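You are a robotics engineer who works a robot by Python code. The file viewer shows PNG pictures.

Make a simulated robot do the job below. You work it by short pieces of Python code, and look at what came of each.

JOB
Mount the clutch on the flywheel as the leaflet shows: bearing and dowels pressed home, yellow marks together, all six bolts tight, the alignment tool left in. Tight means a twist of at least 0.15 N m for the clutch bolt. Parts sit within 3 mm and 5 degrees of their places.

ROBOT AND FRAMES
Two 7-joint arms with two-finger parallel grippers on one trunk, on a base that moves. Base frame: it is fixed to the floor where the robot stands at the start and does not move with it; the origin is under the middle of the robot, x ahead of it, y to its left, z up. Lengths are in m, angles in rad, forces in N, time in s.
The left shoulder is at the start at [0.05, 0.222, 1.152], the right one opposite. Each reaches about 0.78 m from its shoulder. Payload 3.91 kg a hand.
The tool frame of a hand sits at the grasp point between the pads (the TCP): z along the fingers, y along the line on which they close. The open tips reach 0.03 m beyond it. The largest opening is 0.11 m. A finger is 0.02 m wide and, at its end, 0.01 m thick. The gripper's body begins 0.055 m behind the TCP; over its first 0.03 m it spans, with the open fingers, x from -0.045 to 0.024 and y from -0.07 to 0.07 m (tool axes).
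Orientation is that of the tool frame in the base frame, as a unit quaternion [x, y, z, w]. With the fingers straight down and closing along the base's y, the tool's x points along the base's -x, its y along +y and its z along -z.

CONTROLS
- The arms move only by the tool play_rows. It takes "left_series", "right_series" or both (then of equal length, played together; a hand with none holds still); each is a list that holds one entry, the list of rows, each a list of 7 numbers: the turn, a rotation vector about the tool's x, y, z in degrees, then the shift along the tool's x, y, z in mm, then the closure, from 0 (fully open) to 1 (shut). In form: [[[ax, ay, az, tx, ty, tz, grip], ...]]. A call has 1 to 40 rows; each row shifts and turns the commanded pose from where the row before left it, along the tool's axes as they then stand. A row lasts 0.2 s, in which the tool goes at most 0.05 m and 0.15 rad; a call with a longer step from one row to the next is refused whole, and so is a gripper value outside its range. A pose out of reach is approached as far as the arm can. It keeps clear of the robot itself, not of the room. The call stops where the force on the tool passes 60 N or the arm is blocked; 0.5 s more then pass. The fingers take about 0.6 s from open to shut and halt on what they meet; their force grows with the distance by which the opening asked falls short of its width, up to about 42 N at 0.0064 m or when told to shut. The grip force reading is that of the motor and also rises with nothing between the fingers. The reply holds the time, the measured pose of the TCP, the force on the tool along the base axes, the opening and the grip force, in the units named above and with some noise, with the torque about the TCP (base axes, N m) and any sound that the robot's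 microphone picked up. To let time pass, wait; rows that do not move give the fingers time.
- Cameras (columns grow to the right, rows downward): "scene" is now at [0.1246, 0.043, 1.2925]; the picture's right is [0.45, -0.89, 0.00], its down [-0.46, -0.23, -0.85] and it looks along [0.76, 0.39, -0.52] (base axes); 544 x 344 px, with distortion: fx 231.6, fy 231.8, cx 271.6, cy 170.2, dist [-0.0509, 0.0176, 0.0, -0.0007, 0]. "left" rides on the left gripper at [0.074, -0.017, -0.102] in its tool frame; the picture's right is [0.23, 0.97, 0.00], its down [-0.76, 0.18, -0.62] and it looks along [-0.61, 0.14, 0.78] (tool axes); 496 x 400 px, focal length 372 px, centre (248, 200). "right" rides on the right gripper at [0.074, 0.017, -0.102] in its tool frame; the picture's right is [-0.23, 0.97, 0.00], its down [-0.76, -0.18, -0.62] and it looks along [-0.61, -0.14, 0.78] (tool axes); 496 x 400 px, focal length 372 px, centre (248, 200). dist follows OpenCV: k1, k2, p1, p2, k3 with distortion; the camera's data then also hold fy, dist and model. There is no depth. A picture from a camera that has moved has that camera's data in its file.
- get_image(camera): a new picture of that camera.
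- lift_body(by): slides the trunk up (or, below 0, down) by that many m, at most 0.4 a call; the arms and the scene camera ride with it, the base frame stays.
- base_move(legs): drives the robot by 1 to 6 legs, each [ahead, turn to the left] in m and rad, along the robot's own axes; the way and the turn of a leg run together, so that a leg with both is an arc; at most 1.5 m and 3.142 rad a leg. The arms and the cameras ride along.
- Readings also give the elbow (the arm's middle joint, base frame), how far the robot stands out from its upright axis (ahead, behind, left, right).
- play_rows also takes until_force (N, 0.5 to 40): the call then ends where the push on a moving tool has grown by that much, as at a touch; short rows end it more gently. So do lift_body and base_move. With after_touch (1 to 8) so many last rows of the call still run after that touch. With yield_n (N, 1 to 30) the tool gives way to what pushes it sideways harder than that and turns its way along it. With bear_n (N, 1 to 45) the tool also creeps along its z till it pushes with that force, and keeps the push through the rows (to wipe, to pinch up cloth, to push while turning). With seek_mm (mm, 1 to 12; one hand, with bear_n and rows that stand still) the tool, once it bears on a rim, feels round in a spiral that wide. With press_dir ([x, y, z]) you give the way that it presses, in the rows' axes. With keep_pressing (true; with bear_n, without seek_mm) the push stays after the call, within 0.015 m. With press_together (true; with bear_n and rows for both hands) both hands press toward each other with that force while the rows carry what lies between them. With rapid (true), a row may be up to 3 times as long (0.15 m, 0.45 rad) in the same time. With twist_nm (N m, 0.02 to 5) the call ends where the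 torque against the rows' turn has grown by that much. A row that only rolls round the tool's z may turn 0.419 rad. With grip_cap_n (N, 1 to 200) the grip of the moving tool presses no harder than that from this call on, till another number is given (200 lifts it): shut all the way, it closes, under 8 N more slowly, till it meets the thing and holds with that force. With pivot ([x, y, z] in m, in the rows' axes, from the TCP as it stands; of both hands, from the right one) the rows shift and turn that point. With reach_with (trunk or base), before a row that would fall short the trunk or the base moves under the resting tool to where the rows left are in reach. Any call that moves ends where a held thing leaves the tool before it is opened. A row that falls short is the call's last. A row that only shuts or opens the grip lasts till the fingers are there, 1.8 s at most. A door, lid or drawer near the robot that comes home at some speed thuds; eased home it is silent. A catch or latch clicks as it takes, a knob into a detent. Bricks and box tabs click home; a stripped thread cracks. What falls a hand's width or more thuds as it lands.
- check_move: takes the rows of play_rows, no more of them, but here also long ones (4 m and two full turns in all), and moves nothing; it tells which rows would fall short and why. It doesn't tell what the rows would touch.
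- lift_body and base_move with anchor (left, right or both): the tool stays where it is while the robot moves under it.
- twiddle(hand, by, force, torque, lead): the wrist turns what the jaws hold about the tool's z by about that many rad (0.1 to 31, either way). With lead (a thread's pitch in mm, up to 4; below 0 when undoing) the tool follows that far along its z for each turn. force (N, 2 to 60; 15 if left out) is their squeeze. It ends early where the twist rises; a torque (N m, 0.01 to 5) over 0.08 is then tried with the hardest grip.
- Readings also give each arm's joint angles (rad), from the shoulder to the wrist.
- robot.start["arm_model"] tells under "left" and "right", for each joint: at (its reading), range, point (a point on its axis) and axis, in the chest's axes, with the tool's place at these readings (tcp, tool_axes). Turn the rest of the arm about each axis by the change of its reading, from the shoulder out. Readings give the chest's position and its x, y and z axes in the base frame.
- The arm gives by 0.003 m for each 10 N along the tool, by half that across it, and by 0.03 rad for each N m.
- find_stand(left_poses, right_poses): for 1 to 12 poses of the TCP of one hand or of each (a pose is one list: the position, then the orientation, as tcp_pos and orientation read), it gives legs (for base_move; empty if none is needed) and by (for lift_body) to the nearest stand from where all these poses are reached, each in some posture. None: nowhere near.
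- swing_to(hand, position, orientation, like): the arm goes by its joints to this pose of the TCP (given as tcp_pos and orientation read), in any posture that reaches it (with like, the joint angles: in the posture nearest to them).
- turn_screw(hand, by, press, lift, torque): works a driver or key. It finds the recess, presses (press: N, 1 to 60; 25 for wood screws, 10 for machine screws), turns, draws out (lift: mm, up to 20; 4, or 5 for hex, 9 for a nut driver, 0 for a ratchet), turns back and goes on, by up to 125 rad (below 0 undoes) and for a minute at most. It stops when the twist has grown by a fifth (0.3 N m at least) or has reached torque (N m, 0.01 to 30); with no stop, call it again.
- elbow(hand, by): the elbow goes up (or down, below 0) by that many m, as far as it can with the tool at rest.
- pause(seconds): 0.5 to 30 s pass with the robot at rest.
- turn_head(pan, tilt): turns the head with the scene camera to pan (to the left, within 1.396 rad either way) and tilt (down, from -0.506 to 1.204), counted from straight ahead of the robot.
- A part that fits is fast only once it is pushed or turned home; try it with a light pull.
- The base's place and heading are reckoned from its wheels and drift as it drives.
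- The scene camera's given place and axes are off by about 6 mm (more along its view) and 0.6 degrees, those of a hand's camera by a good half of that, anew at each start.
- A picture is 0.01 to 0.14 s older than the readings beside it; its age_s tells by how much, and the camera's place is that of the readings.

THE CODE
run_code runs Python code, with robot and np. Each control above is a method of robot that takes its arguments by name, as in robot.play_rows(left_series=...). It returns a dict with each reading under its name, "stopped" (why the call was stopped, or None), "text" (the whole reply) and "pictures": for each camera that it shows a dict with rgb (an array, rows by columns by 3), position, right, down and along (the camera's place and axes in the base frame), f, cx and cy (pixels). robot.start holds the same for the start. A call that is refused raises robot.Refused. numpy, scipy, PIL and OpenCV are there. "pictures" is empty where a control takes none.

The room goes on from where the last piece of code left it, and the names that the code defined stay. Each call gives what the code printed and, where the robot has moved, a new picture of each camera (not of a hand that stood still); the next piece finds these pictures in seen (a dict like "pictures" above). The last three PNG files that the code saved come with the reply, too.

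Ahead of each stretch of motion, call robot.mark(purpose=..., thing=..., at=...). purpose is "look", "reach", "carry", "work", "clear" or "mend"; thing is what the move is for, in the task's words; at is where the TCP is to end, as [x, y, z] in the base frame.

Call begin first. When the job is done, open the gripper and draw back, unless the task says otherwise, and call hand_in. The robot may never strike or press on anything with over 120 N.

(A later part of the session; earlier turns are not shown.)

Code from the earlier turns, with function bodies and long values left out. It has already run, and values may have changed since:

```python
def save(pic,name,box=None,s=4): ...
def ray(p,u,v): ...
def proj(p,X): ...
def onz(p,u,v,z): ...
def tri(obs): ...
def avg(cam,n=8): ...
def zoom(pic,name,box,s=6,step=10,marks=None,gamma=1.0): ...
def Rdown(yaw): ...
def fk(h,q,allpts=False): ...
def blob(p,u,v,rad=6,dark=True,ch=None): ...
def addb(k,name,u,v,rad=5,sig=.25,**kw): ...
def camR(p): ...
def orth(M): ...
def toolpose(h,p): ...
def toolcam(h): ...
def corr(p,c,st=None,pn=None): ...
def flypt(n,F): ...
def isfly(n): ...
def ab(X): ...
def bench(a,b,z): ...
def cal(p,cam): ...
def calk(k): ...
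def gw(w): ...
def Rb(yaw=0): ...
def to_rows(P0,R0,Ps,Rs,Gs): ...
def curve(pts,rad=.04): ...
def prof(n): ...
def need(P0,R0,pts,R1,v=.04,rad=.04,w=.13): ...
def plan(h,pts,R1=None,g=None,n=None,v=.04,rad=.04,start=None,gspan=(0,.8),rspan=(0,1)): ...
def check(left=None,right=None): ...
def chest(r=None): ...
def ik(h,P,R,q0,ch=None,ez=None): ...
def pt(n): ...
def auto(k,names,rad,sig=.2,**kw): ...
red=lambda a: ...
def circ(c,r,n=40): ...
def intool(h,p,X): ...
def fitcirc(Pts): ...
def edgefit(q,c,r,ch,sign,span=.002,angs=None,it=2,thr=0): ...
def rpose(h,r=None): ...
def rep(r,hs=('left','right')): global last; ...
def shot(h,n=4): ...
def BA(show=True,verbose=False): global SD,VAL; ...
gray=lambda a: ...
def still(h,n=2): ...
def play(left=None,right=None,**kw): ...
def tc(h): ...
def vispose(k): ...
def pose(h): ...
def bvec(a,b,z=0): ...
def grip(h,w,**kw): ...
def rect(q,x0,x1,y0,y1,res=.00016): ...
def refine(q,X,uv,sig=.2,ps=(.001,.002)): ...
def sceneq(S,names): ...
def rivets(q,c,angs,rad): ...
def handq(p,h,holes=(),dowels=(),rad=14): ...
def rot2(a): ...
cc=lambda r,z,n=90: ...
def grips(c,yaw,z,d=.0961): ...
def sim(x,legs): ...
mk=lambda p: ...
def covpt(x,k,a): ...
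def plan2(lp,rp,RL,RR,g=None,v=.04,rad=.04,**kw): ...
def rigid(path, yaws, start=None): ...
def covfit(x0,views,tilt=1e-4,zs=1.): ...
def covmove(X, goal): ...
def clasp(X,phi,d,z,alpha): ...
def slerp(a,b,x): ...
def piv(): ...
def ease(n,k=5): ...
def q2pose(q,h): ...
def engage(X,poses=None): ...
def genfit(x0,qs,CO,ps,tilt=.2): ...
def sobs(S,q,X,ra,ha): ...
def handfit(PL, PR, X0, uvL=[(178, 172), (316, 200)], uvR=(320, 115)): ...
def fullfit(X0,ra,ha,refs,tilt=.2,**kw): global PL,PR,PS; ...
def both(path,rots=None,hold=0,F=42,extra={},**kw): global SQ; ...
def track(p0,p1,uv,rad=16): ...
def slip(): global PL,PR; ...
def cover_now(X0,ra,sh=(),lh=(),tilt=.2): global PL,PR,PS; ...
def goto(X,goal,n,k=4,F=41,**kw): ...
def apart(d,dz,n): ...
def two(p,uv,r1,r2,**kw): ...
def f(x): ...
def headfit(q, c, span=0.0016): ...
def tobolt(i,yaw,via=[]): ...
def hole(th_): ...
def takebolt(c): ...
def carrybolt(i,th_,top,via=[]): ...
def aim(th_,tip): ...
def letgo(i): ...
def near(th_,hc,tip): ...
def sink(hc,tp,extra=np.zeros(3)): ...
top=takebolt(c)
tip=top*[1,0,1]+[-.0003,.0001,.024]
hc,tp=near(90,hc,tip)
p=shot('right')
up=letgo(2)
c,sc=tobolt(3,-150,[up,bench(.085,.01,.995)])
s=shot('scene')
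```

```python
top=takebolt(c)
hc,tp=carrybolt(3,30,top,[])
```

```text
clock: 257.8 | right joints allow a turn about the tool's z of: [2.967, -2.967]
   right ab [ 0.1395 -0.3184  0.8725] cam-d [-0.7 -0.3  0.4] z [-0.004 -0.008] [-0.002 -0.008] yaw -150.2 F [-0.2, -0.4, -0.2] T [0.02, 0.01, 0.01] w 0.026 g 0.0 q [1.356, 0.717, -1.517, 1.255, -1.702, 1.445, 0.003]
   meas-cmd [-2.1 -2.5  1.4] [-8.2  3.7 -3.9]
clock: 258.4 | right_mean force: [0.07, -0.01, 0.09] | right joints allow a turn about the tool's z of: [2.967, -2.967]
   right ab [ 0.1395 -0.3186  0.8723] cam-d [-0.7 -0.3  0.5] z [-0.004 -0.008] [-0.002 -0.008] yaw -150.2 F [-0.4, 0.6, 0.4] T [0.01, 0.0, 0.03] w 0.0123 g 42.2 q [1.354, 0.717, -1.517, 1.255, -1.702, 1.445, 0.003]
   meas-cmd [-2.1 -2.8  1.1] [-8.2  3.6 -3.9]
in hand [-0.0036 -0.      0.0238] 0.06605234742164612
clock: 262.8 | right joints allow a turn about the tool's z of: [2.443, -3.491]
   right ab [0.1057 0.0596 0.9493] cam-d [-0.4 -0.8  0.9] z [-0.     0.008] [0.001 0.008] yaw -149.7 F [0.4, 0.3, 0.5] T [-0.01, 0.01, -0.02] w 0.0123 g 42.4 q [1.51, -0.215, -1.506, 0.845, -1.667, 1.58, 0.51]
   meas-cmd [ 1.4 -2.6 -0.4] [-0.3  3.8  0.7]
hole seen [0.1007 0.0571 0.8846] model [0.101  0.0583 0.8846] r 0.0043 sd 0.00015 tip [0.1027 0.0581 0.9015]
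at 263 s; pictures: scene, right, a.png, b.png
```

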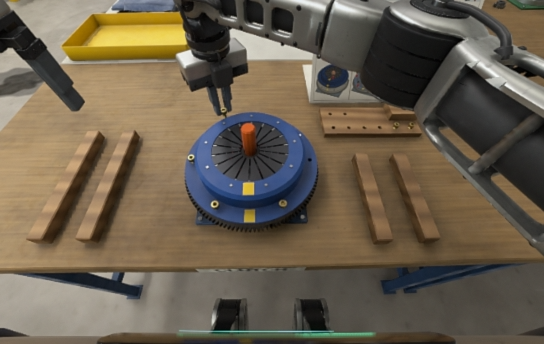

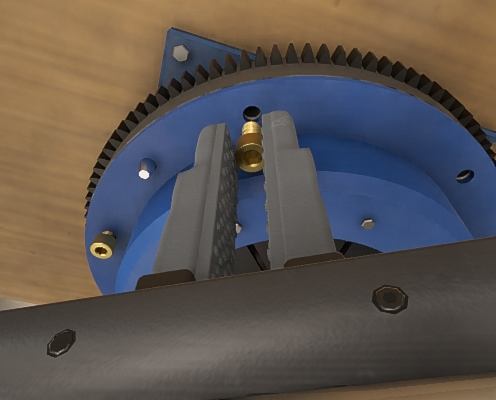

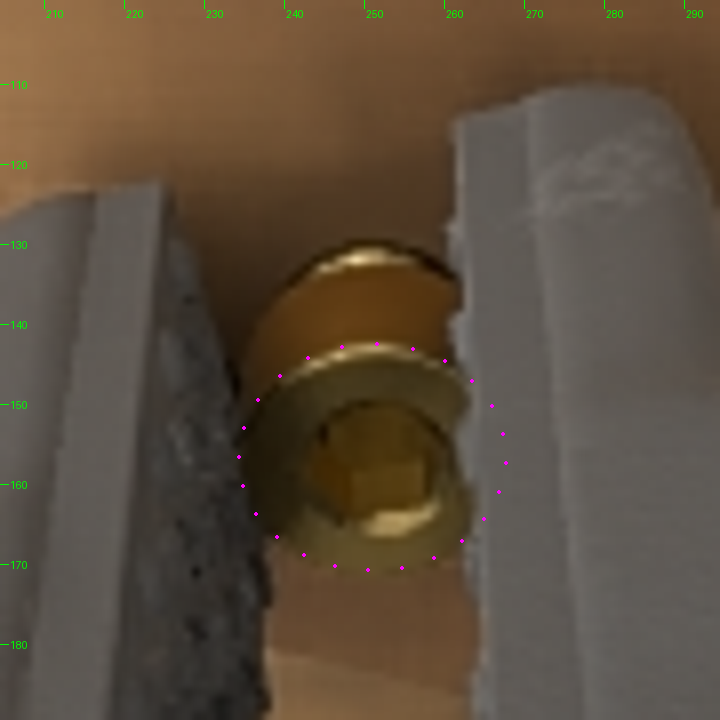

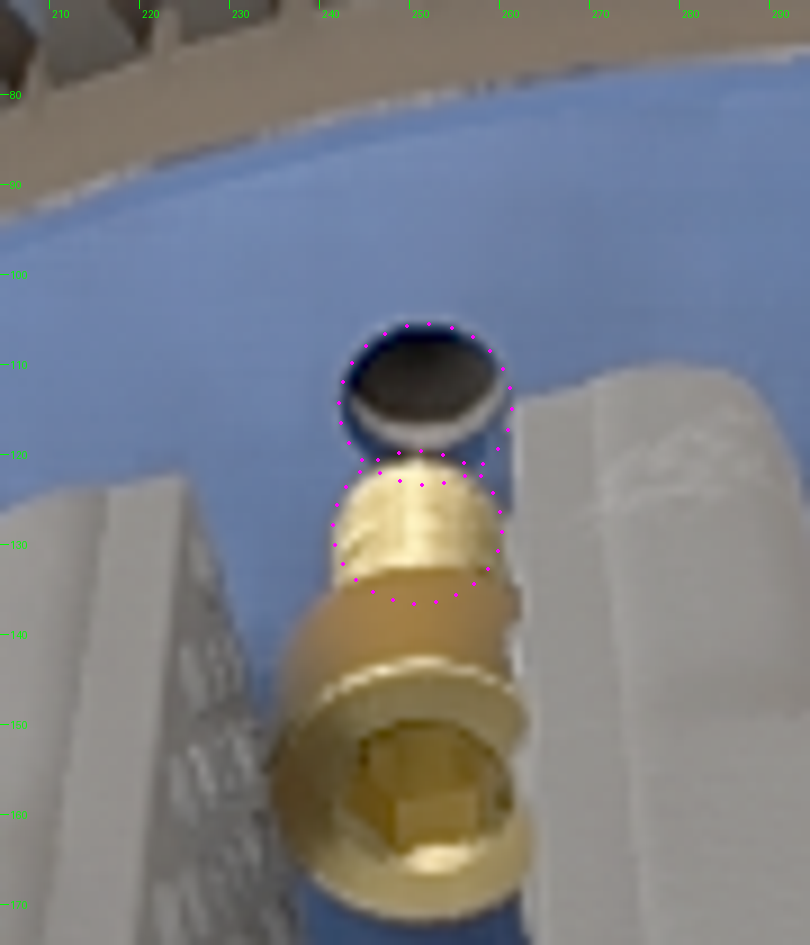

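```python
tip=top*[1,0,1]+[-.0002,0,.024]
hc,tp=near(30,hc+[0,0,.0005],tip)
assert np.linalg.norm((hc-tp)[:2])<.003 and np.linalg.norm((hc-hole(30))[:2])<.003
z=sink(hc,tp)
p=shot('right');zoom(p,'c.png',(195,90,305,200),7,gamma=.6)
s=shot('scene');qs=cal(s,'scene')
print('leaflet foot',ab(onz(qs,309,102.5,.821)),ab(onz(qs,451,102,.821)))
```

```text
clock: 263.8 | right joints allow a turn about the tool's z of: [2.443, -3.491]
   right ab [0.1027 0.0604 0.9334] cam-d [ 0.  -0.2 -0.1] z [0.    0.009] [-0.     0.008] yaw -149.7 F [0.6, 0.0, 0.6] T [0.02, -0.01, 0.02] w 0.0123 g 41.8 q [1.482, -0.208, -1.522, 0.862, -1.679, 1.555, 0.52]
   meas-cmd [ 0.1 -0.9 -1.4] [0.4 3.3 1.4]
hole seen [0.1007 0.0581 0.8846] model [0.101  0.0583 0.8846] r 0.0040 sd 0.00019 tip [0.0995 0.0589 0.8856]
corr [ 0.6805  1.2182 -0.0029]
clock: 266.7 | right joints allow a turn about the tool's z of: [2.443, -3.491] | stopped in row 10 (right hand): the force on the tool changed by as much as was asked; the commanded pose now lies on the row's line, as far along as the tool got
   right ab [0.1032 0.0592 0.921 ] cam-d [-0.4 -0.2  0.7] z [0.002 0.009] [0.001 0.01 ] yaw -149.7 F [-0.1, 0.0, -0.8] T [0.05, -0.04, 0.0] w 0.0123 g 42.3 q [1.459, -0.208, -1.536, 0.855, -1.689, 1.532, 0.515]
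head top z 0.8971453424454957
leaflet foot [ 0.2474 -0.1544  0.821 ] [ 0.2513 -0.5791  0.821 ]
at 267 s; pictures: scene, right, b.png, c.png
```

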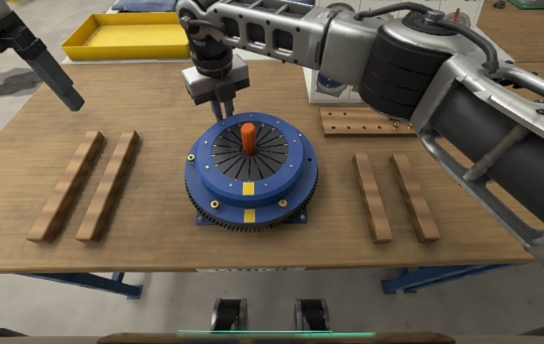

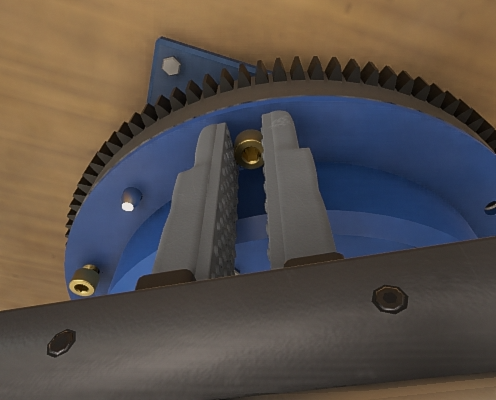

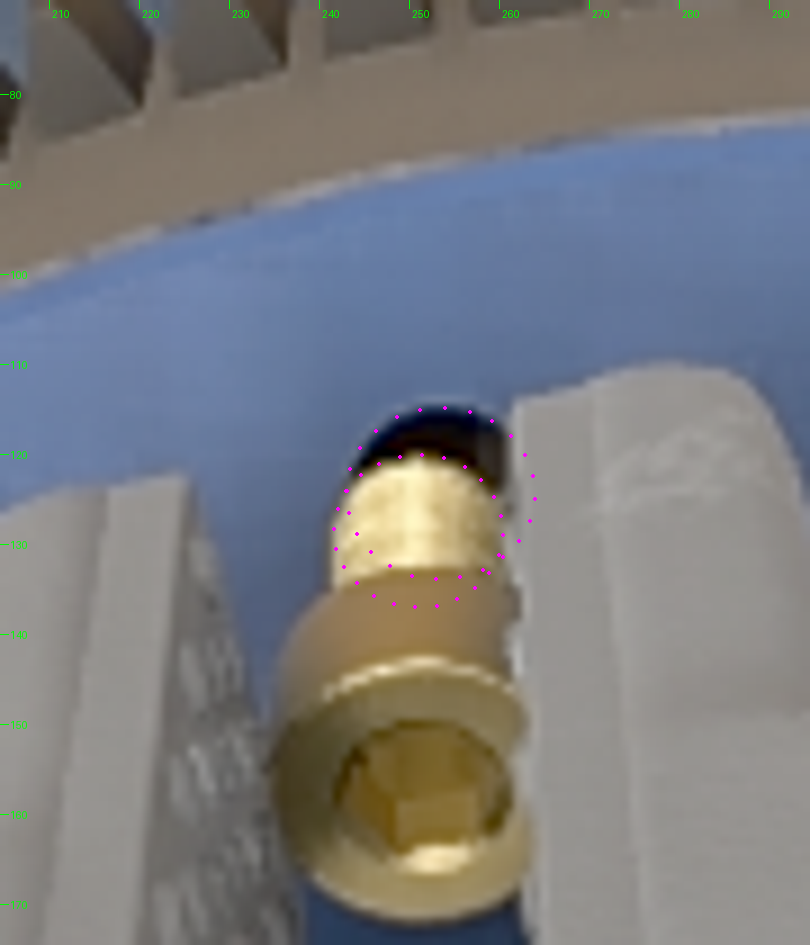

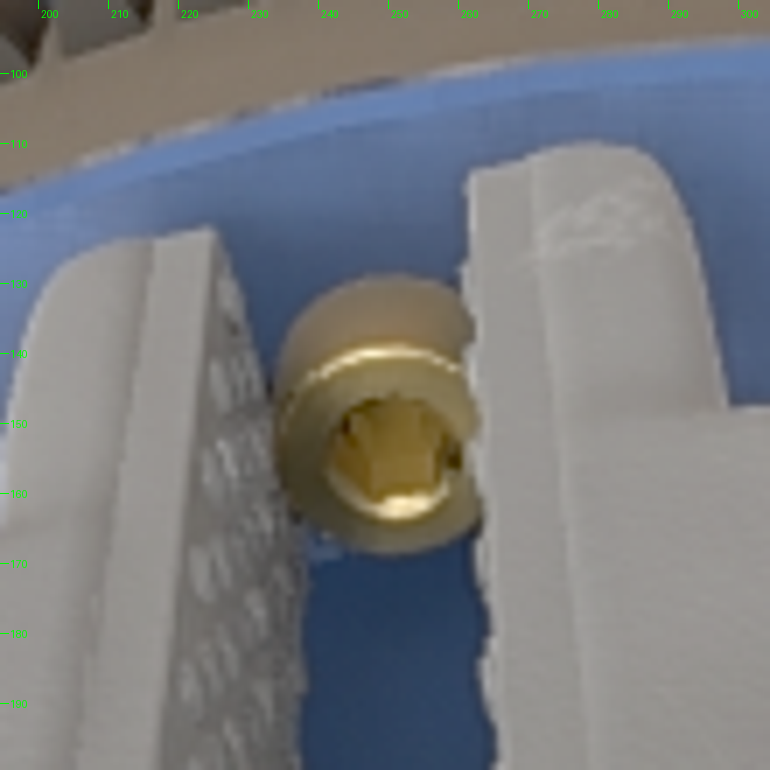

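```python
o,d=ray(qs,314.5,2);t=(-.154-ab(o)[1])/(ab(o+d)[1]-ab(o)[1]);print('leaflet edge',ab(o+t*d))
up=letgo(3)
c,sc=tobolt(4,-188,[up])
```

```text
leaflet edge [ 0.3707 -0.154   1.0284]
clock: 267.2 | right_mean force: [-0.21, -0.05, -0.23] | right joints allow a turn about the tool's z of: [2.443, -3.491]
   right ab [0.1032 0.0592 0.9209] cam-d [-0.4 -0.2  0.6] z [0.002 0.01 ] [0.001 0.01 ] yaw -149.7 F [-0.3, -0.1, -0.1] T [-0.01, 0.01, -0.01] w 0.026 g 0.1 q [1.459, -0.208, -1.536, 0.855, -1.689, 1.532, 0.515]
   meas-cmd [ 0.  -0.  -0.1] [1.  0.3 0. ]
left at [0.1023 0.0585 0.898 ] 0.0790480226278305
clock: 270.8 | right joints allow a turn about the tool's z of: [2.443, -3.491]
   right ab [ 0.1306 -0.362   0.8906] cam-d [-0.4 -0.3  0.2] z [ 0.    -0.002] [ 0.001 -0.002] yaw 171.7 F [0.3, 0.1, 0.4] T [0.06, 0.01, 0.01] w 0.026 g 0.1 q [1.365, 0.822, -1.477, 1.283, -1.689, 1.478, 0.585]
   meas-cmd [-4.9 -2.   0.1] [-2.1 -0.5 -5.4]
head [ 0.1356 -0.3609  0.8485] 0.08545870333909988
at 271 s; pictures: scene, right, c.png, a.png
```

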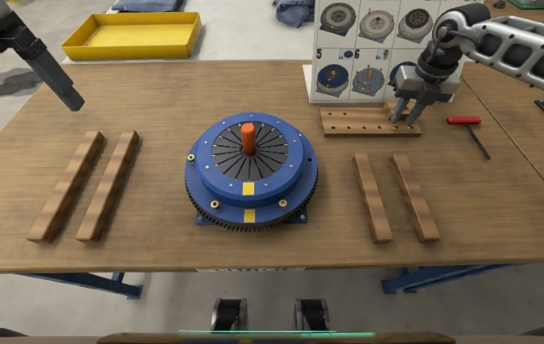

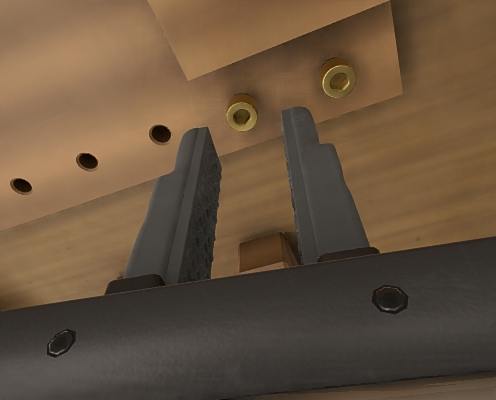

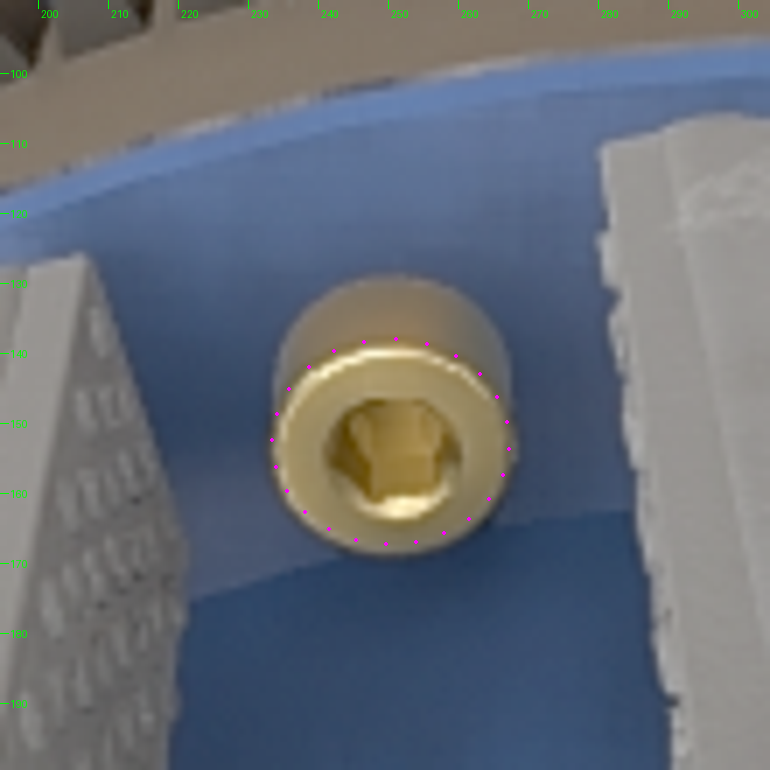

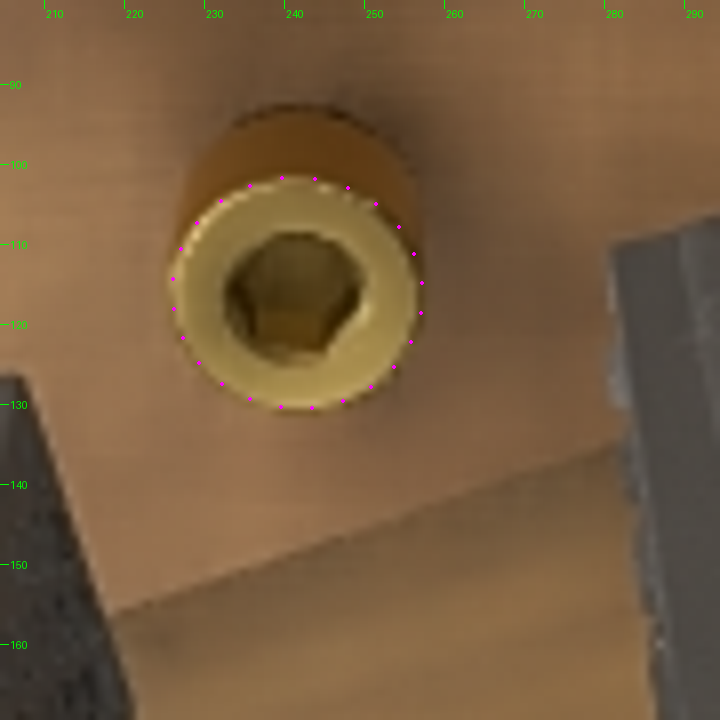

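```python
top=takebolt(c)
hc,tp=carrybolt(4,-30,top,[])
```

```text
clock: 271.9 | right joints allow a turn about the tool's z of: [2.443, -3.491]
   right ab [ 0.1398 -0.3601  0.8724] cam-d [-0.5 -0.8 -0.3] z [-0.002 -0.003] [-0.002 -0.003] yaw 171.8 F [0.6, 0.0, 0.7] T [0.02, -0.07, 0.0] w 0.026 g 0.0 q [1.339, 0.775, -1.484, 1.203, -1.7, 1.443, 0.555]
   meas-cmd [-2.6 -1.   2. ] [-2.6  1.9 -4. ]
clock: 272.5 | right_mean force: [0.13, 0.1, -0.24] | right joints allow a turn about the tool's z of: [2.443, -3.491]
   right ab [ 0.1398 -0.3601  0.8722] cam-d [-0.5 -0.8 -0.4] z [-0.001 -0.003] [-0.002 -0.003] yaw 171.8 F [0.0, -0.7, -0.3] T [0.02, 0.0, 0.0] w 0.0115 g 42.0 q [1.339, 0.775, -1.484, 1.203, -1.7, 1.442, 0.555]
   meas-cmd [-2.6 -1.1  1.9] [-2.6  0.7 -3.9]
in hand [-0.0048 -0.0003  0.0238] 0.060052964836359024
clock: 276.4 | right joints allow a turn about the tool's z of: [1.396, -4.538]
   right ab [ 0.1074 -0.0594  0.9462] cam-d [-1.4 -0.1 -0.1] z [-0.005  0.001] [-0.005  0.002] yaw 150.0 F [-0.4, -0.1, 0.5] T [0.03, 0.01, 0.01] w 0.0115 g 41.4 q [1.484, 0.195, -1.489, 1.272, -1.667, 1.607, 1.576]
   meas-cmd [ 0.9  0.6 -1. ] [-1.1  6.  -3.7]
hole seen [ 0.101  -0.0591  0.8846] model [ 0.101  -0.0583  0.8846] r 0.0041 sd 0.00013 tip [ 0.103  -0.0569  0.8985]
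at 276 s; pictures: scene, right, a.png, b.png
```

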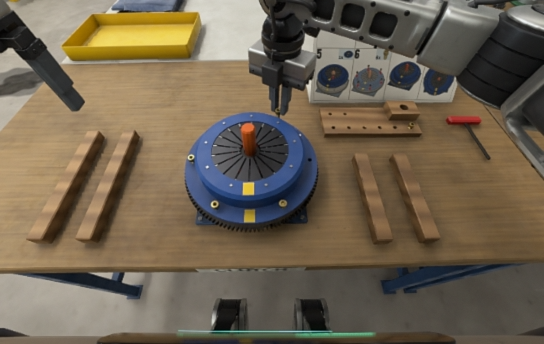

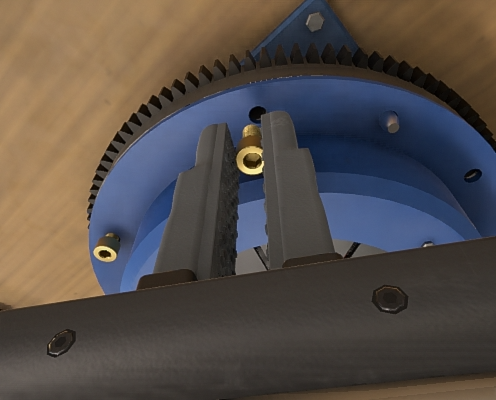

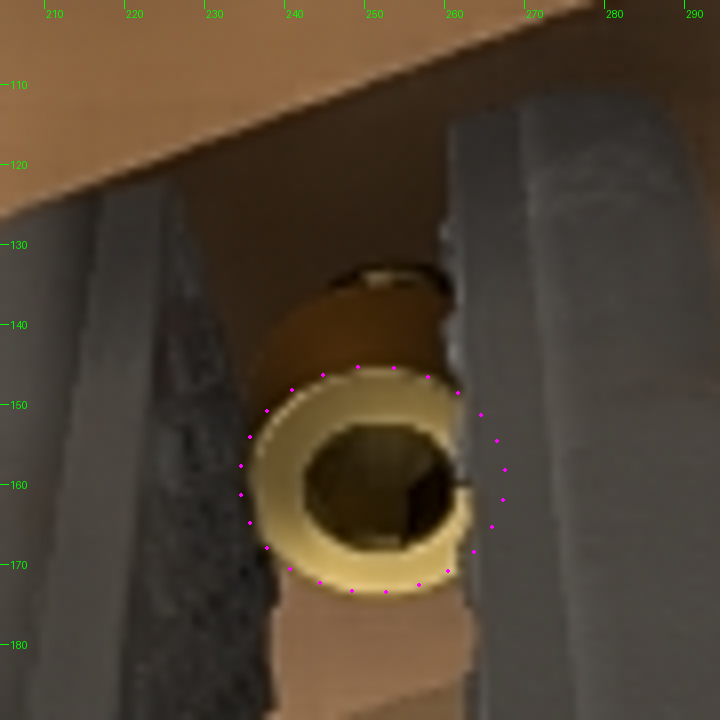

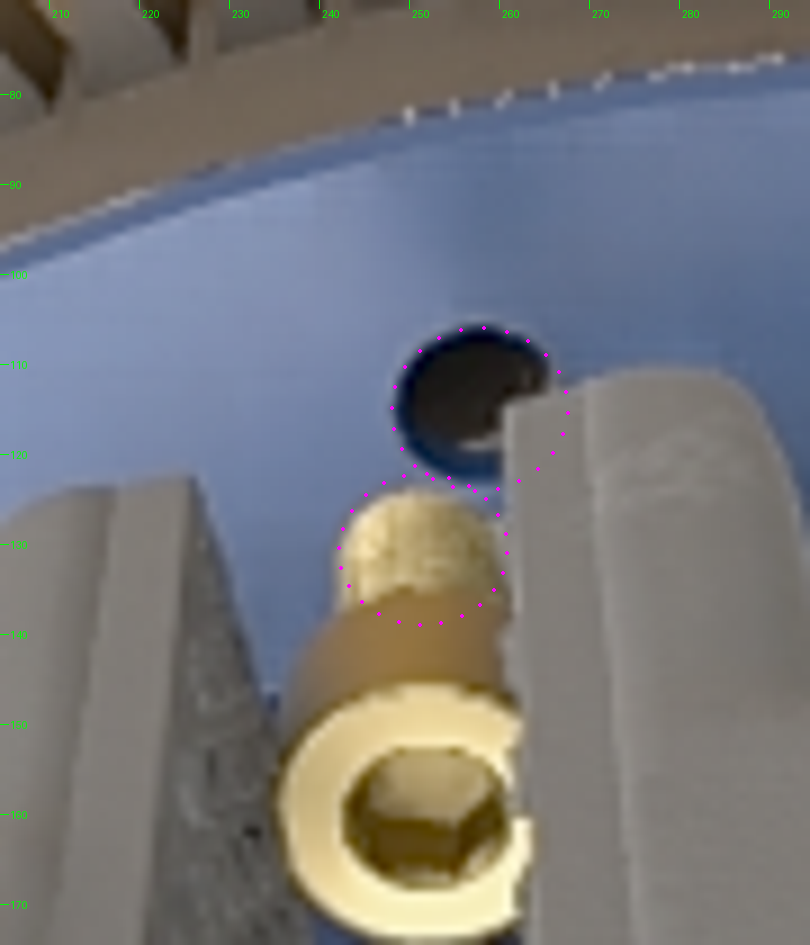

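```python
tip=top*[1,0,1]+[-.0005,0,.024]
hc,tp=near(-30,hc+[0,0,.0005],tip)
assert np.linalg.norm((hc-tp)[:2])<.003 and np.linalg.norm((hc-hole(-30))[:2])<.003
z=sink(hc,tp)
p=shot('right');zoom(p,'c.png',(195,90,305,200),7,gamma=.6)
s=shot('scene',8);zoom(s,'a.png',(435,105,505,170),14,step=5,gamma=.8)
```

```text
clock: 277.6 | right joints allow a turn about the tool's z of: [1.396, -4.538]
   right ab [ 0.1047 -0.0631  0.9351] cam-d [-0.7 -0.5  1.2] z [-0.005  0.002] [-0.004  0.003] yaw 150.0 F [0.3, 0.1, 0.2] T [0.0, 0.01, 0.0] w 0.0115 g 41.9 q [1.463, 0.209, -1.499, 1.293, -1.681, 1.588, 1.581]
   meas-cmd [-0.3 -0.6 -0.2] [-0.7  5.6 -4.6]
hole seen [ 0.101  -0.0594  0.8846] model [ 0.101  -0.0583  0.8846] r 0.0046 sd 0.00031 tip [ 0.1    -0.0603  0.8874]
corr [ 0.5097 -1.252  -0.002 ]
clock: 279.9 | right joints allow a turn about the tool's z of: [1.396, -4.538]
   right ab [ 0.1042 -0.0604  0.9215] cam-d [-0.6 -0.8  1. ] z [0.001 0.   ] [0. 0.] yaw 150.1 F [-0.2, -0.3, 4.6] T [0.08, 0.03, 0.0] w 0.0115 g 42.1 q [1.442, 0.199, -1.513, 1.276, -1.7, 1.564, 1.576]
   meas-cmd [-1.9  1.1  2.9] [-2.4 -0.3 -2.9]
head top z 0.8977488326304555
at 280 s; pictures: scene, right, b.png, c.png, a.png
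```

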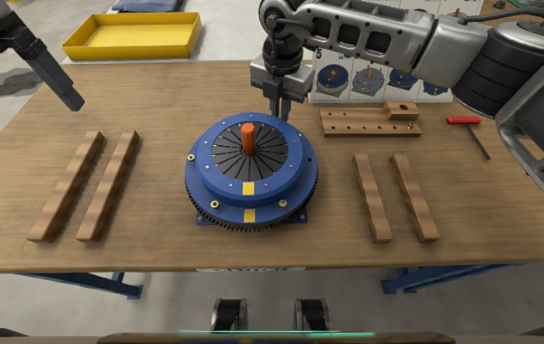

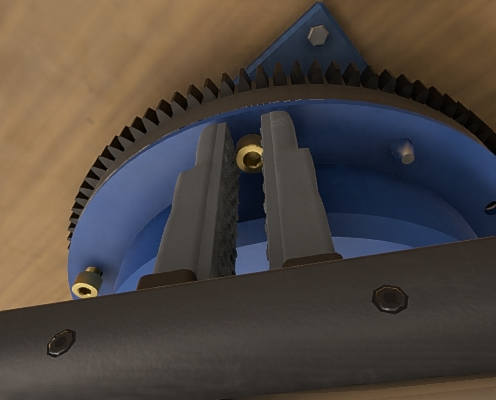

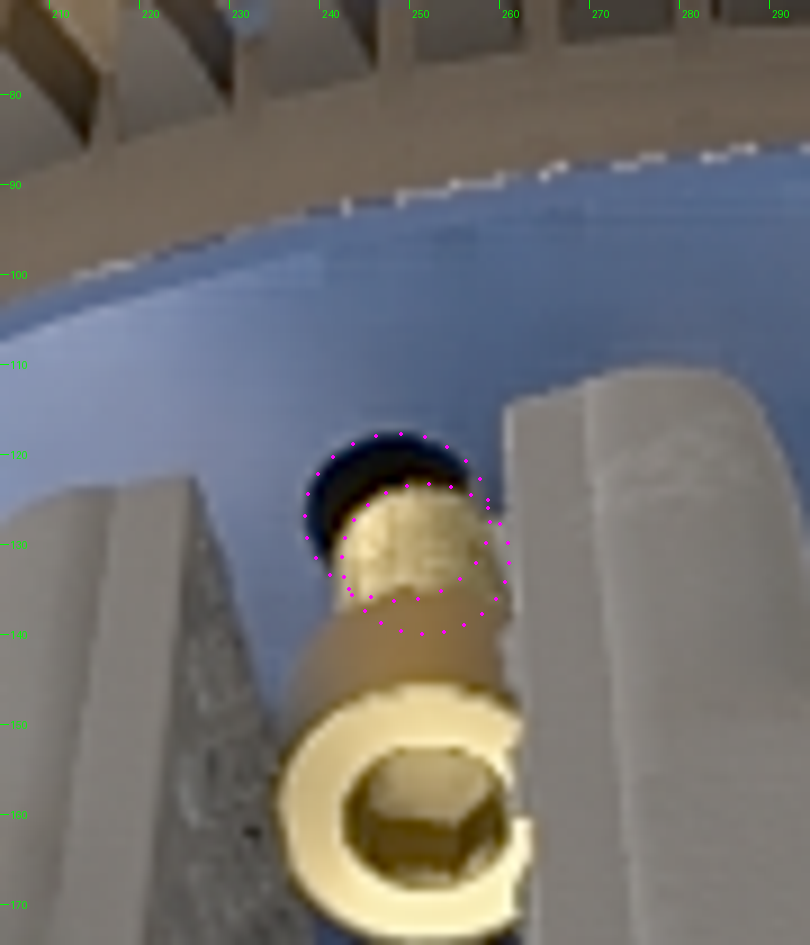

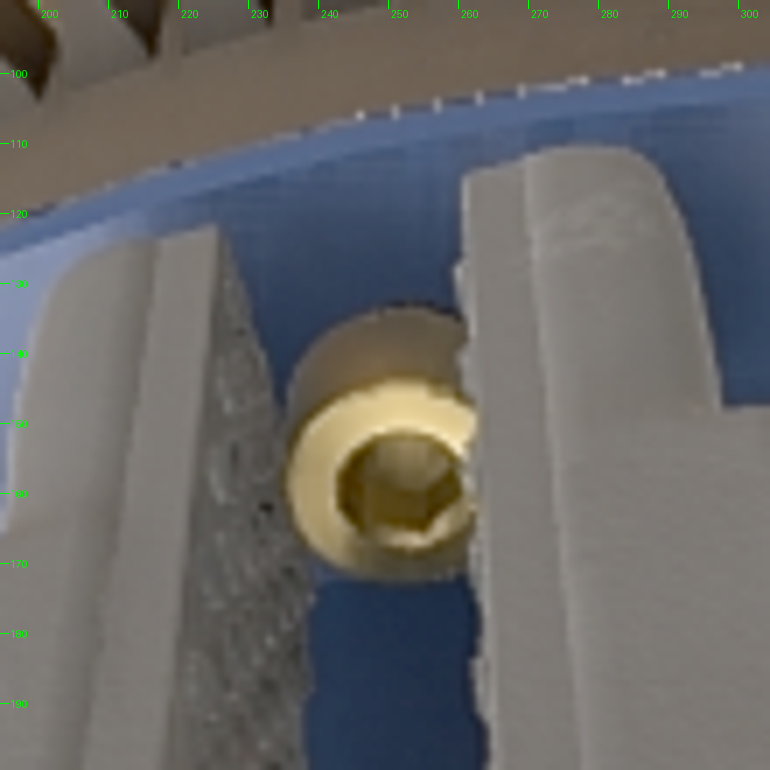

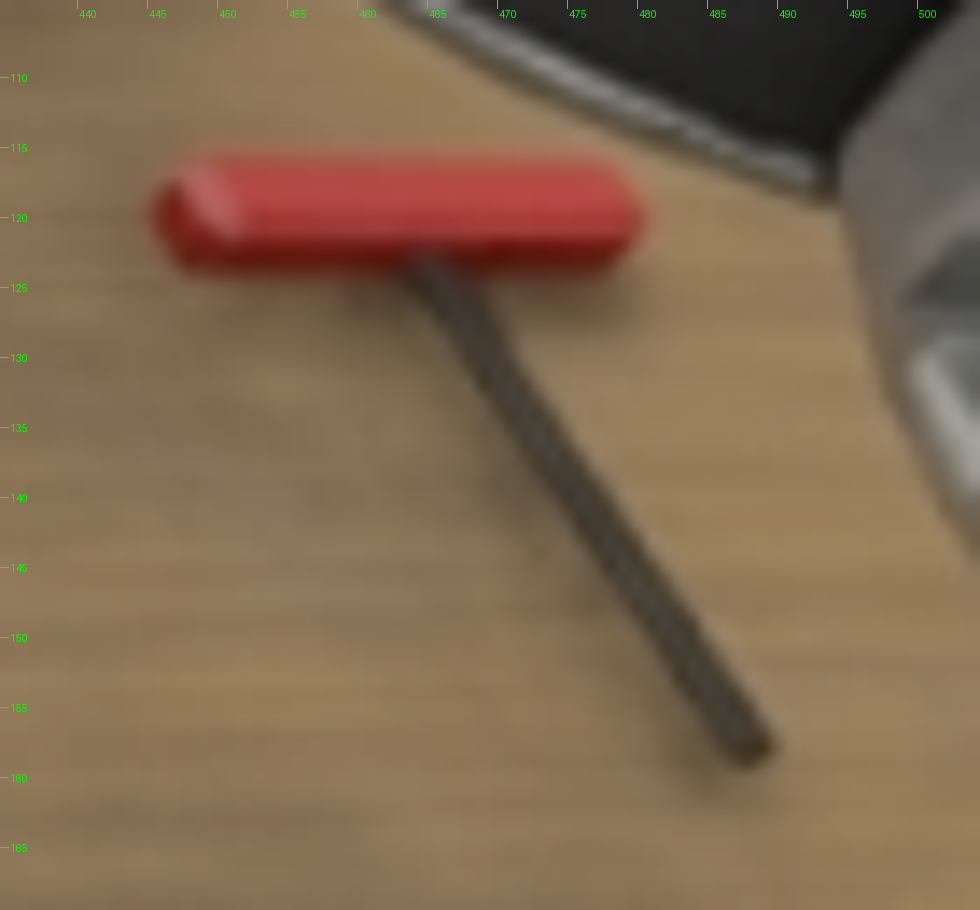

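```python
KS=[cal(s,'scene')]
up=letgo(4)
c,sc=tobolt(5,-186,[up])
P,R=pose('right');H_=hole(-90)
for yw in (-270,-264):
    check(right=plan('right',[np.r_[P[:2],.995],np.r_[H_[:2],.995],np.r_[H_[:2],.92]],Rb(yw),rad=.03,v=.032,rspan=(.15,.85)))
```

```text
clock: 280.8 | right_mean force: [0.29, -0.06, 0.0] | right joints allow a turn about the tool's z of: [1.396, -4.538]
   right ab [ 0.1041 -0.0604  0.9215] cam-d [-0.5 -0.8  1.1] z [0.001 0.   ] [0.    0.001] yaw 150.1 F [0.2, 0.1, 0.9] T [0.0, -0.01, 0.0] w 0.0266 g 0.0 q [1.442, 0.201, -1.513, 1.279, -1.7, 1.564, 1.578]
   meas-cmd [-2.   1.1  2.9] [-2.3 -0.3 -2.9]
left at [ 0.1009 -0.0588  0.898 ] 0.08224257826805115
clock: 284.1 | right joints allow a turn about the tool's z of: [2.618, -3.316]
   right ab [ 0.1364 -0.4057  0.889 ] cam-d [-0.8 -0.1 -0.3] z [-0.005 -0.001] [-0.006 -0.   ] yaw 174.1 F [0.5, 0.3, -0.5] T [0.0, 0.0, 0.03] w 0.0266 g 0.1 q [1.361, 0.846, -1.464, 1.168, -1.676, 1.473, 0.405]
   meas-cmd [ 0.9 -5.7 -1.5] [-1.4  5.   1.1]
head [ 0.1356 -0.4017  0.8485] 0.08430535346269608
every row is in reach
every row is in reach
at 284 s; pictures: scene, right, c.png, a.png
```

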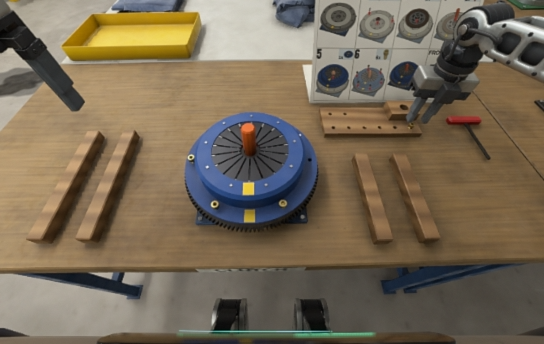

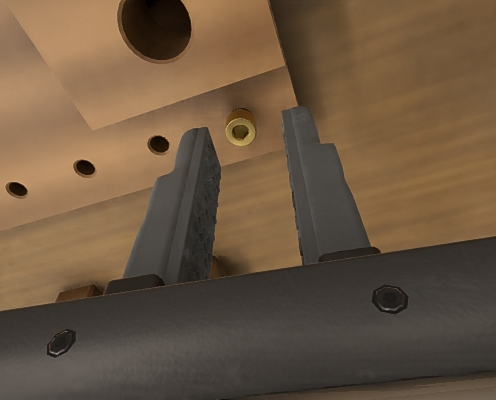

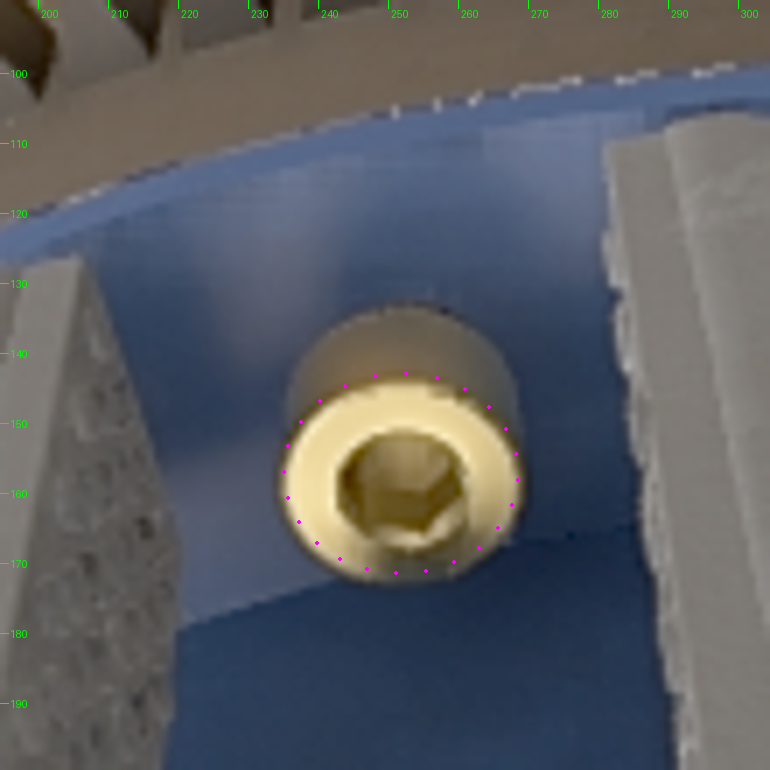

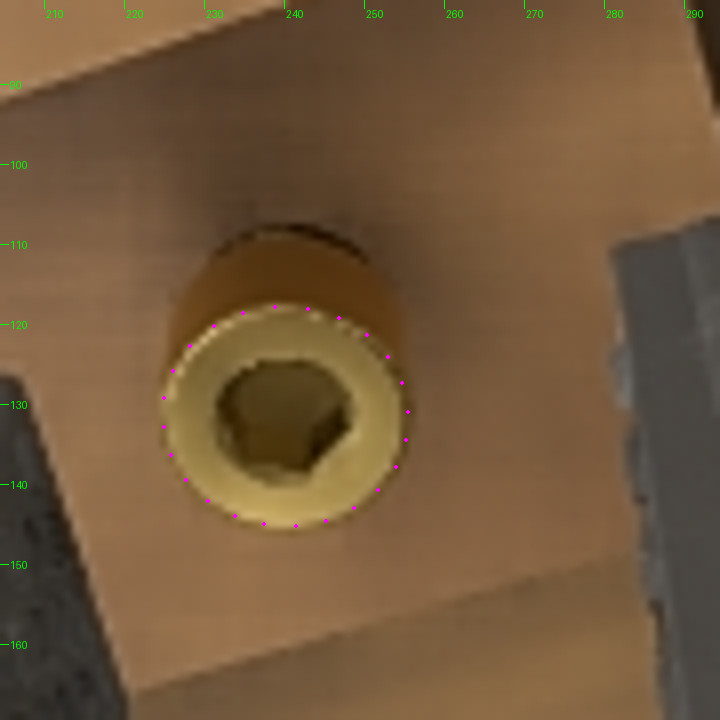

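```python
top=takebolt(c)
hc,tp=carrybolt(5,-90,top,[])
```

```text
clock: 285.2 | right joints allow a turn about the tool's z of: [2.618, -3.316]
   right ab [ 0.1375 -0.3981  0.8694] cam-d [-0.5  0.5  0.4] z [-0.005 -0.002] [-0.005 -0.001] yaw 174.1 F [1.1, 0.2, -0.8] T [-0.03, 0.01, 0.01] w 0.0266 g 0.1 q [1.326, 0.824, -1.471, 1.152, -1.688, 1.435, 0.412]
   meas-cmd [ 0.7 -2.  -2.6] [-1.8  4.5  2.2]
clock: 285.8 | right_mean force: [0.28, -0.35, 0.35] | right joints allow a turn about the tool's z of: [2.618, -3.316]
   right ab [ 0.1375 -0.3991  0.8699] cam-d [-1.1  0.1  0.3] z [-0.004 -0.002] [-0.005 -0.003] yaw 174.0 F [0.0, -1.1, -0.1] T [-0.06, -0.03, -0.02] w 0.0116 g 41.6 q [1.326, 0.826, -1.471, 1.152, -1.688, 1.435, 0.412]
   meas-cmd [ 0.7 -3.  -2.1] [-2.5  4.4  0. ]
in hand [-0.0018 -0.0003  0.0214] 0.06418231874704361
clock: 290.1 | right joints allow a turn about the tool's z of: [0.0, -5.934]
   right ab [ 0.0026 -0.1179  0.9467] cam-d [-0.4 -0.2  0.2] z [-0.     0.003] [0.    0.003] yaw 89.9 F [-0.9, -0.9, -0.9] T [-0.03, 0.0, 0.01] w 0.0116 g 41.1 q [1.447, 0.524, -1.48, 1.892, -1.663, 1.628, 2.913]
   meas-cmd [ 3.7 -2.4 -1.1] [ 0.7  4.5 -2. ]
hole seen [-0.0002 -0.1179  0.8846] model [ 0.     -0.1167  0.8846] r 0.0043 sd 0.00009 tip [ 0.0026 -0.116   0.9013]
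at 290 s; pictures: scene, right, a.png, b.png
```

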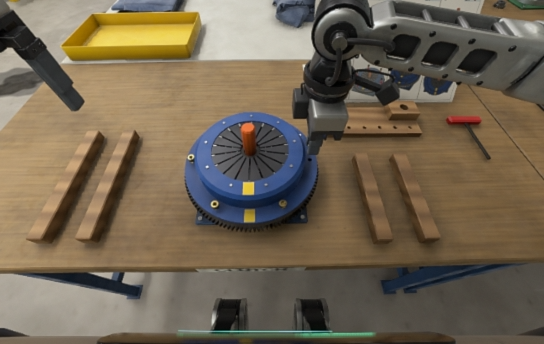

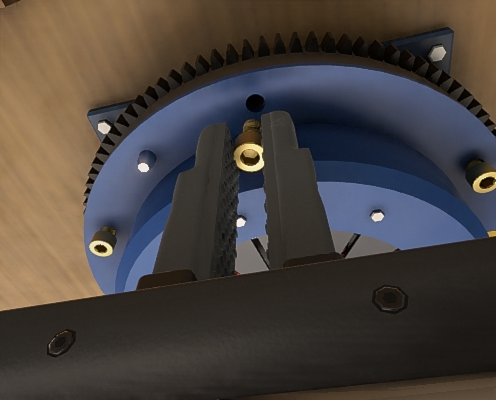

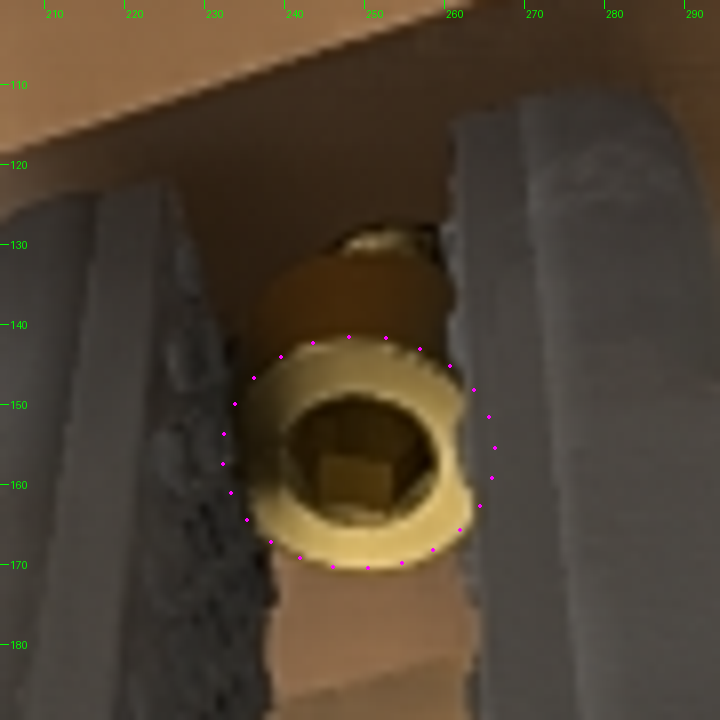

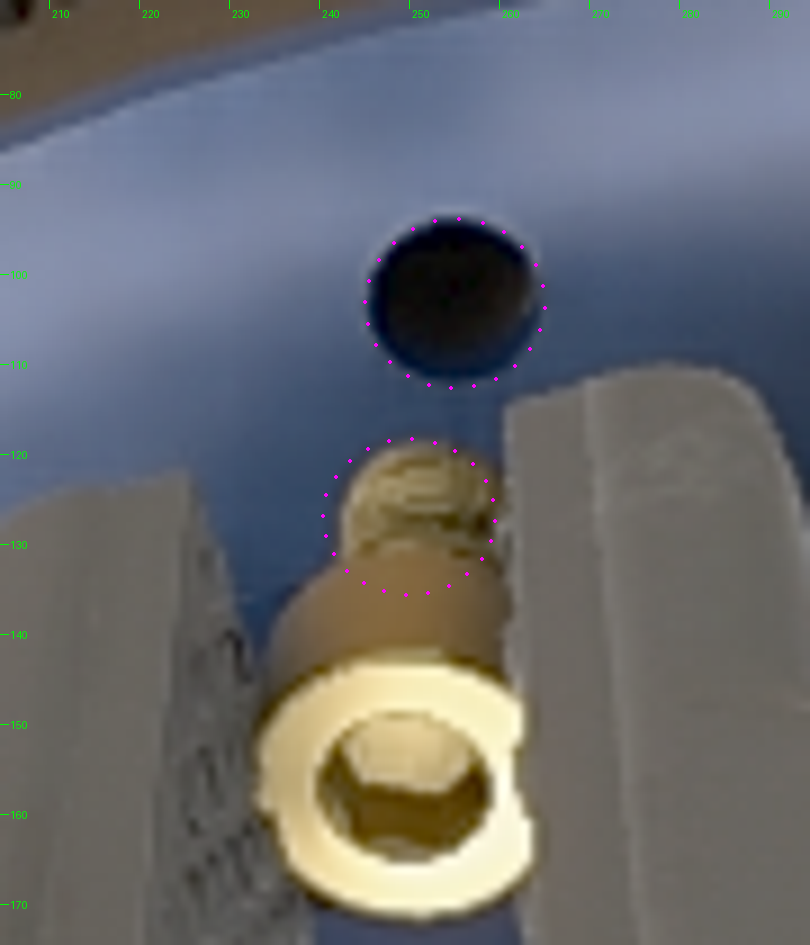

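```python
tip=top*[1,0,1]+[0,.0007,.024]
hc,tp=near(-90,hc+[0,0,.0005],tip)
assert np.linalg.norm((hc-tp)[:2])<.003 and np.linalg.norm((hc-hole(-90))[:2])<.003
z=sink(hc,tp)
p=shot('right');zoom(p,'c.png',(195,90,305,200),7,gamma=.6)
```

```text
clock: 291.3 | right joints allow a turn about the tool's z of: [0.0, -5.934]
   right ab [-0.0013 -0.1188  0.9305] cam-d [-0.7 -0.3  0.3] z [-0.     0.003] [-0.002  0.005] yaw 89.9 F [-0.7, -0.3, -0.2] T [-0.01, 0.01, -0.01] w 0.0116 g 42.0 q [1.433, 0.532, -1.518, 1.904, -1.688, 1.59, 2.92]
   meas-cmd [ 1.8 -1.3 -2.5] [ 0.6  4.8 -1.8]
hole seen [-0.0005 -0.1178  0.8846] model [ 0.     -0.1167  0.8846] r 0.0050 sd 0.00034 tip [-0.002  -0.1169  0.8851]
corr [ 0.942  -1.5508 -0.0023]
clock: 293.9 | right joints allow a turn about the tool's z of: [0.0, -5.934] | stopped in row 10 (right hand): the force on the tool changed by as much as was asked; the commanded pose now lies on the row's line, as far along as the tool got
   right ab [-0.0007 -0.1198  0.9177] cam-d [-0.4 -0.1 -0.3] z [0.001 0.004] [0.002 0.003] yaw 89.9 F [0.5, -0.6, 0.8] T [0.05, -0.08, -0.04] w 0.0115 g 41.9 q [1.412, 0.534, -1.534, 1.895, -1.716, 1.569, 2.913]
head top z 0.8962788131373072
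at 294 s; pictures: scene, right, b.png, c.png
```

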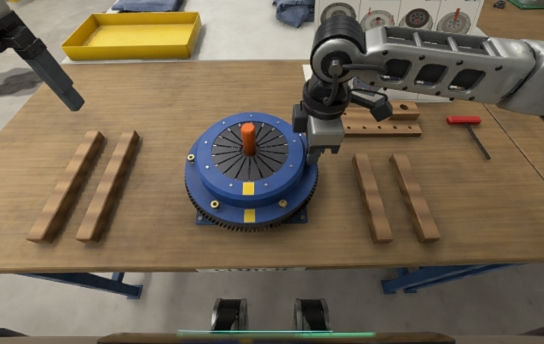

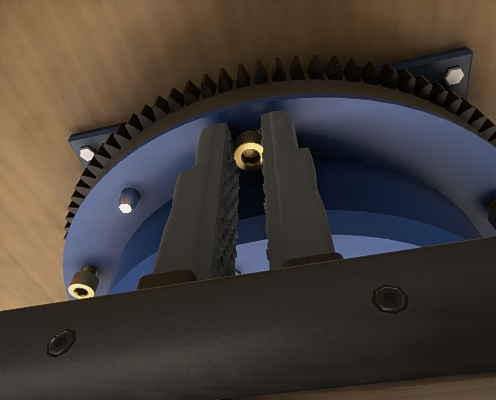

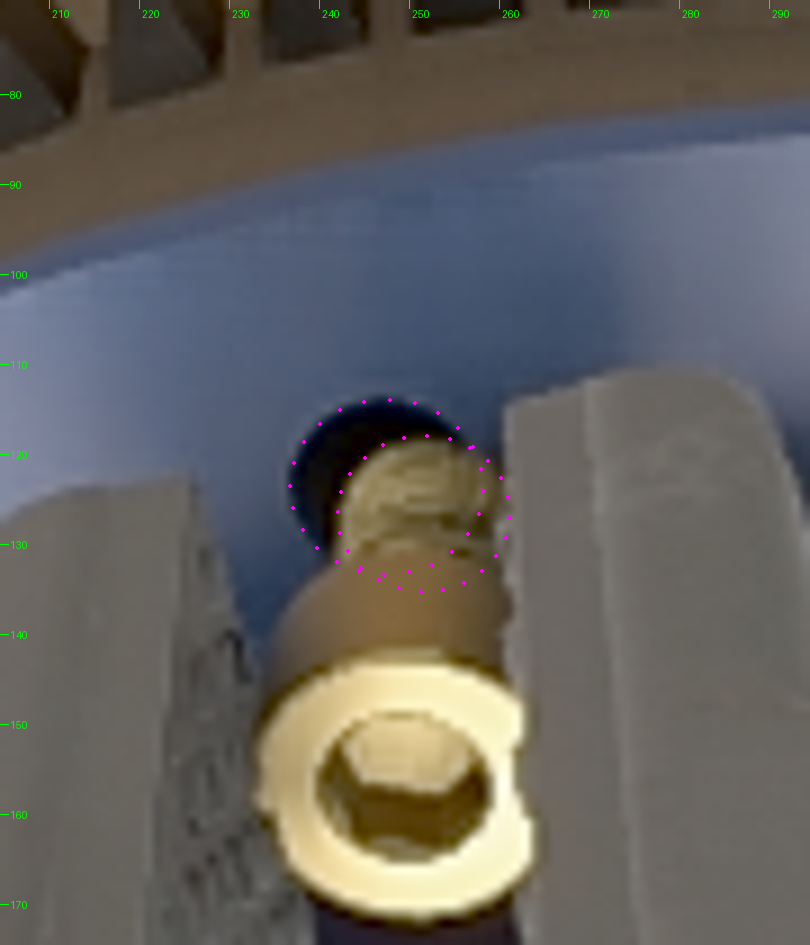

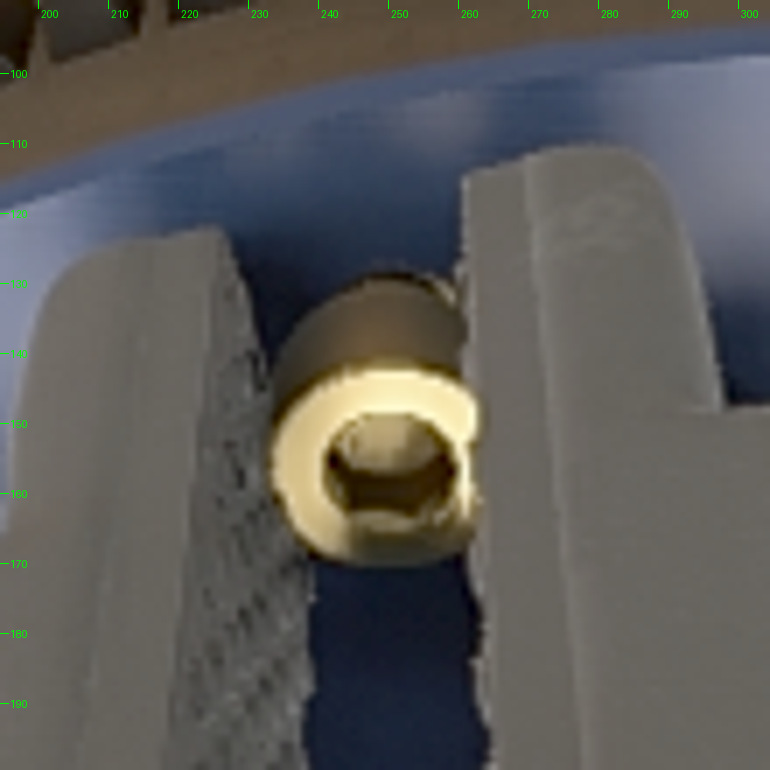

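```python
qs=KS[0]
for nm,u,v,z in [('L',445.5,120,.831),('Rr',480.5,120,.831),('topfar',463,115.7,.840),('topnear',465,121.5,.838),('bot',462,124,.823),('root',464.5,122.7,.831),('tip',488,157.7,.831),('tip',488,157.7,.825)]:
    print(nm,ab(onz(qs,u,v,z)))
P,R=pose('right')
T=bench(.108,-.566,.89)
check(right=plan('right',[np.r_[P[:2],.985],T+[0,0,.06],T-[0,0,.035]],Rb(-180),g=gw(.03),rspan=(.15,.9)))
print(ik('right',T-[0,0,.035],Rb(-180),np.array([1.326, 0.826, -1.471, 1.152, -1.688, 1.435, 0.412])))
zoom(qs,'a.png',(400,60,544,260),5)
```

```text
L [ 0.1659 -0.5164  0.831 ]
Rr [ 0.1659 -0.6165  0.831 ]
topfar [ 0.173  -0.5634  0.84  ]
topnear [ 0.1531 -0.5603  0.838 ]
bot [ 0.1588 -0.5656  0.823 ]
root [ 0.1557 -0.5654  0.831 ]
tip [ 0.0382 -0.5649  0.831 ]
tip [ 0.0426 -0.5724  0.825 ]
every row is in reach
(array([ 1.2867,  0.944 , -1.4432,  0.7636, -1.6107,  1.3796, -0.2054]), np.float64(8.12966424030294e-09), array([ 0.2337, -0.4517, -0.051 ]))
at 294 s; pictures: scene, a.png
```

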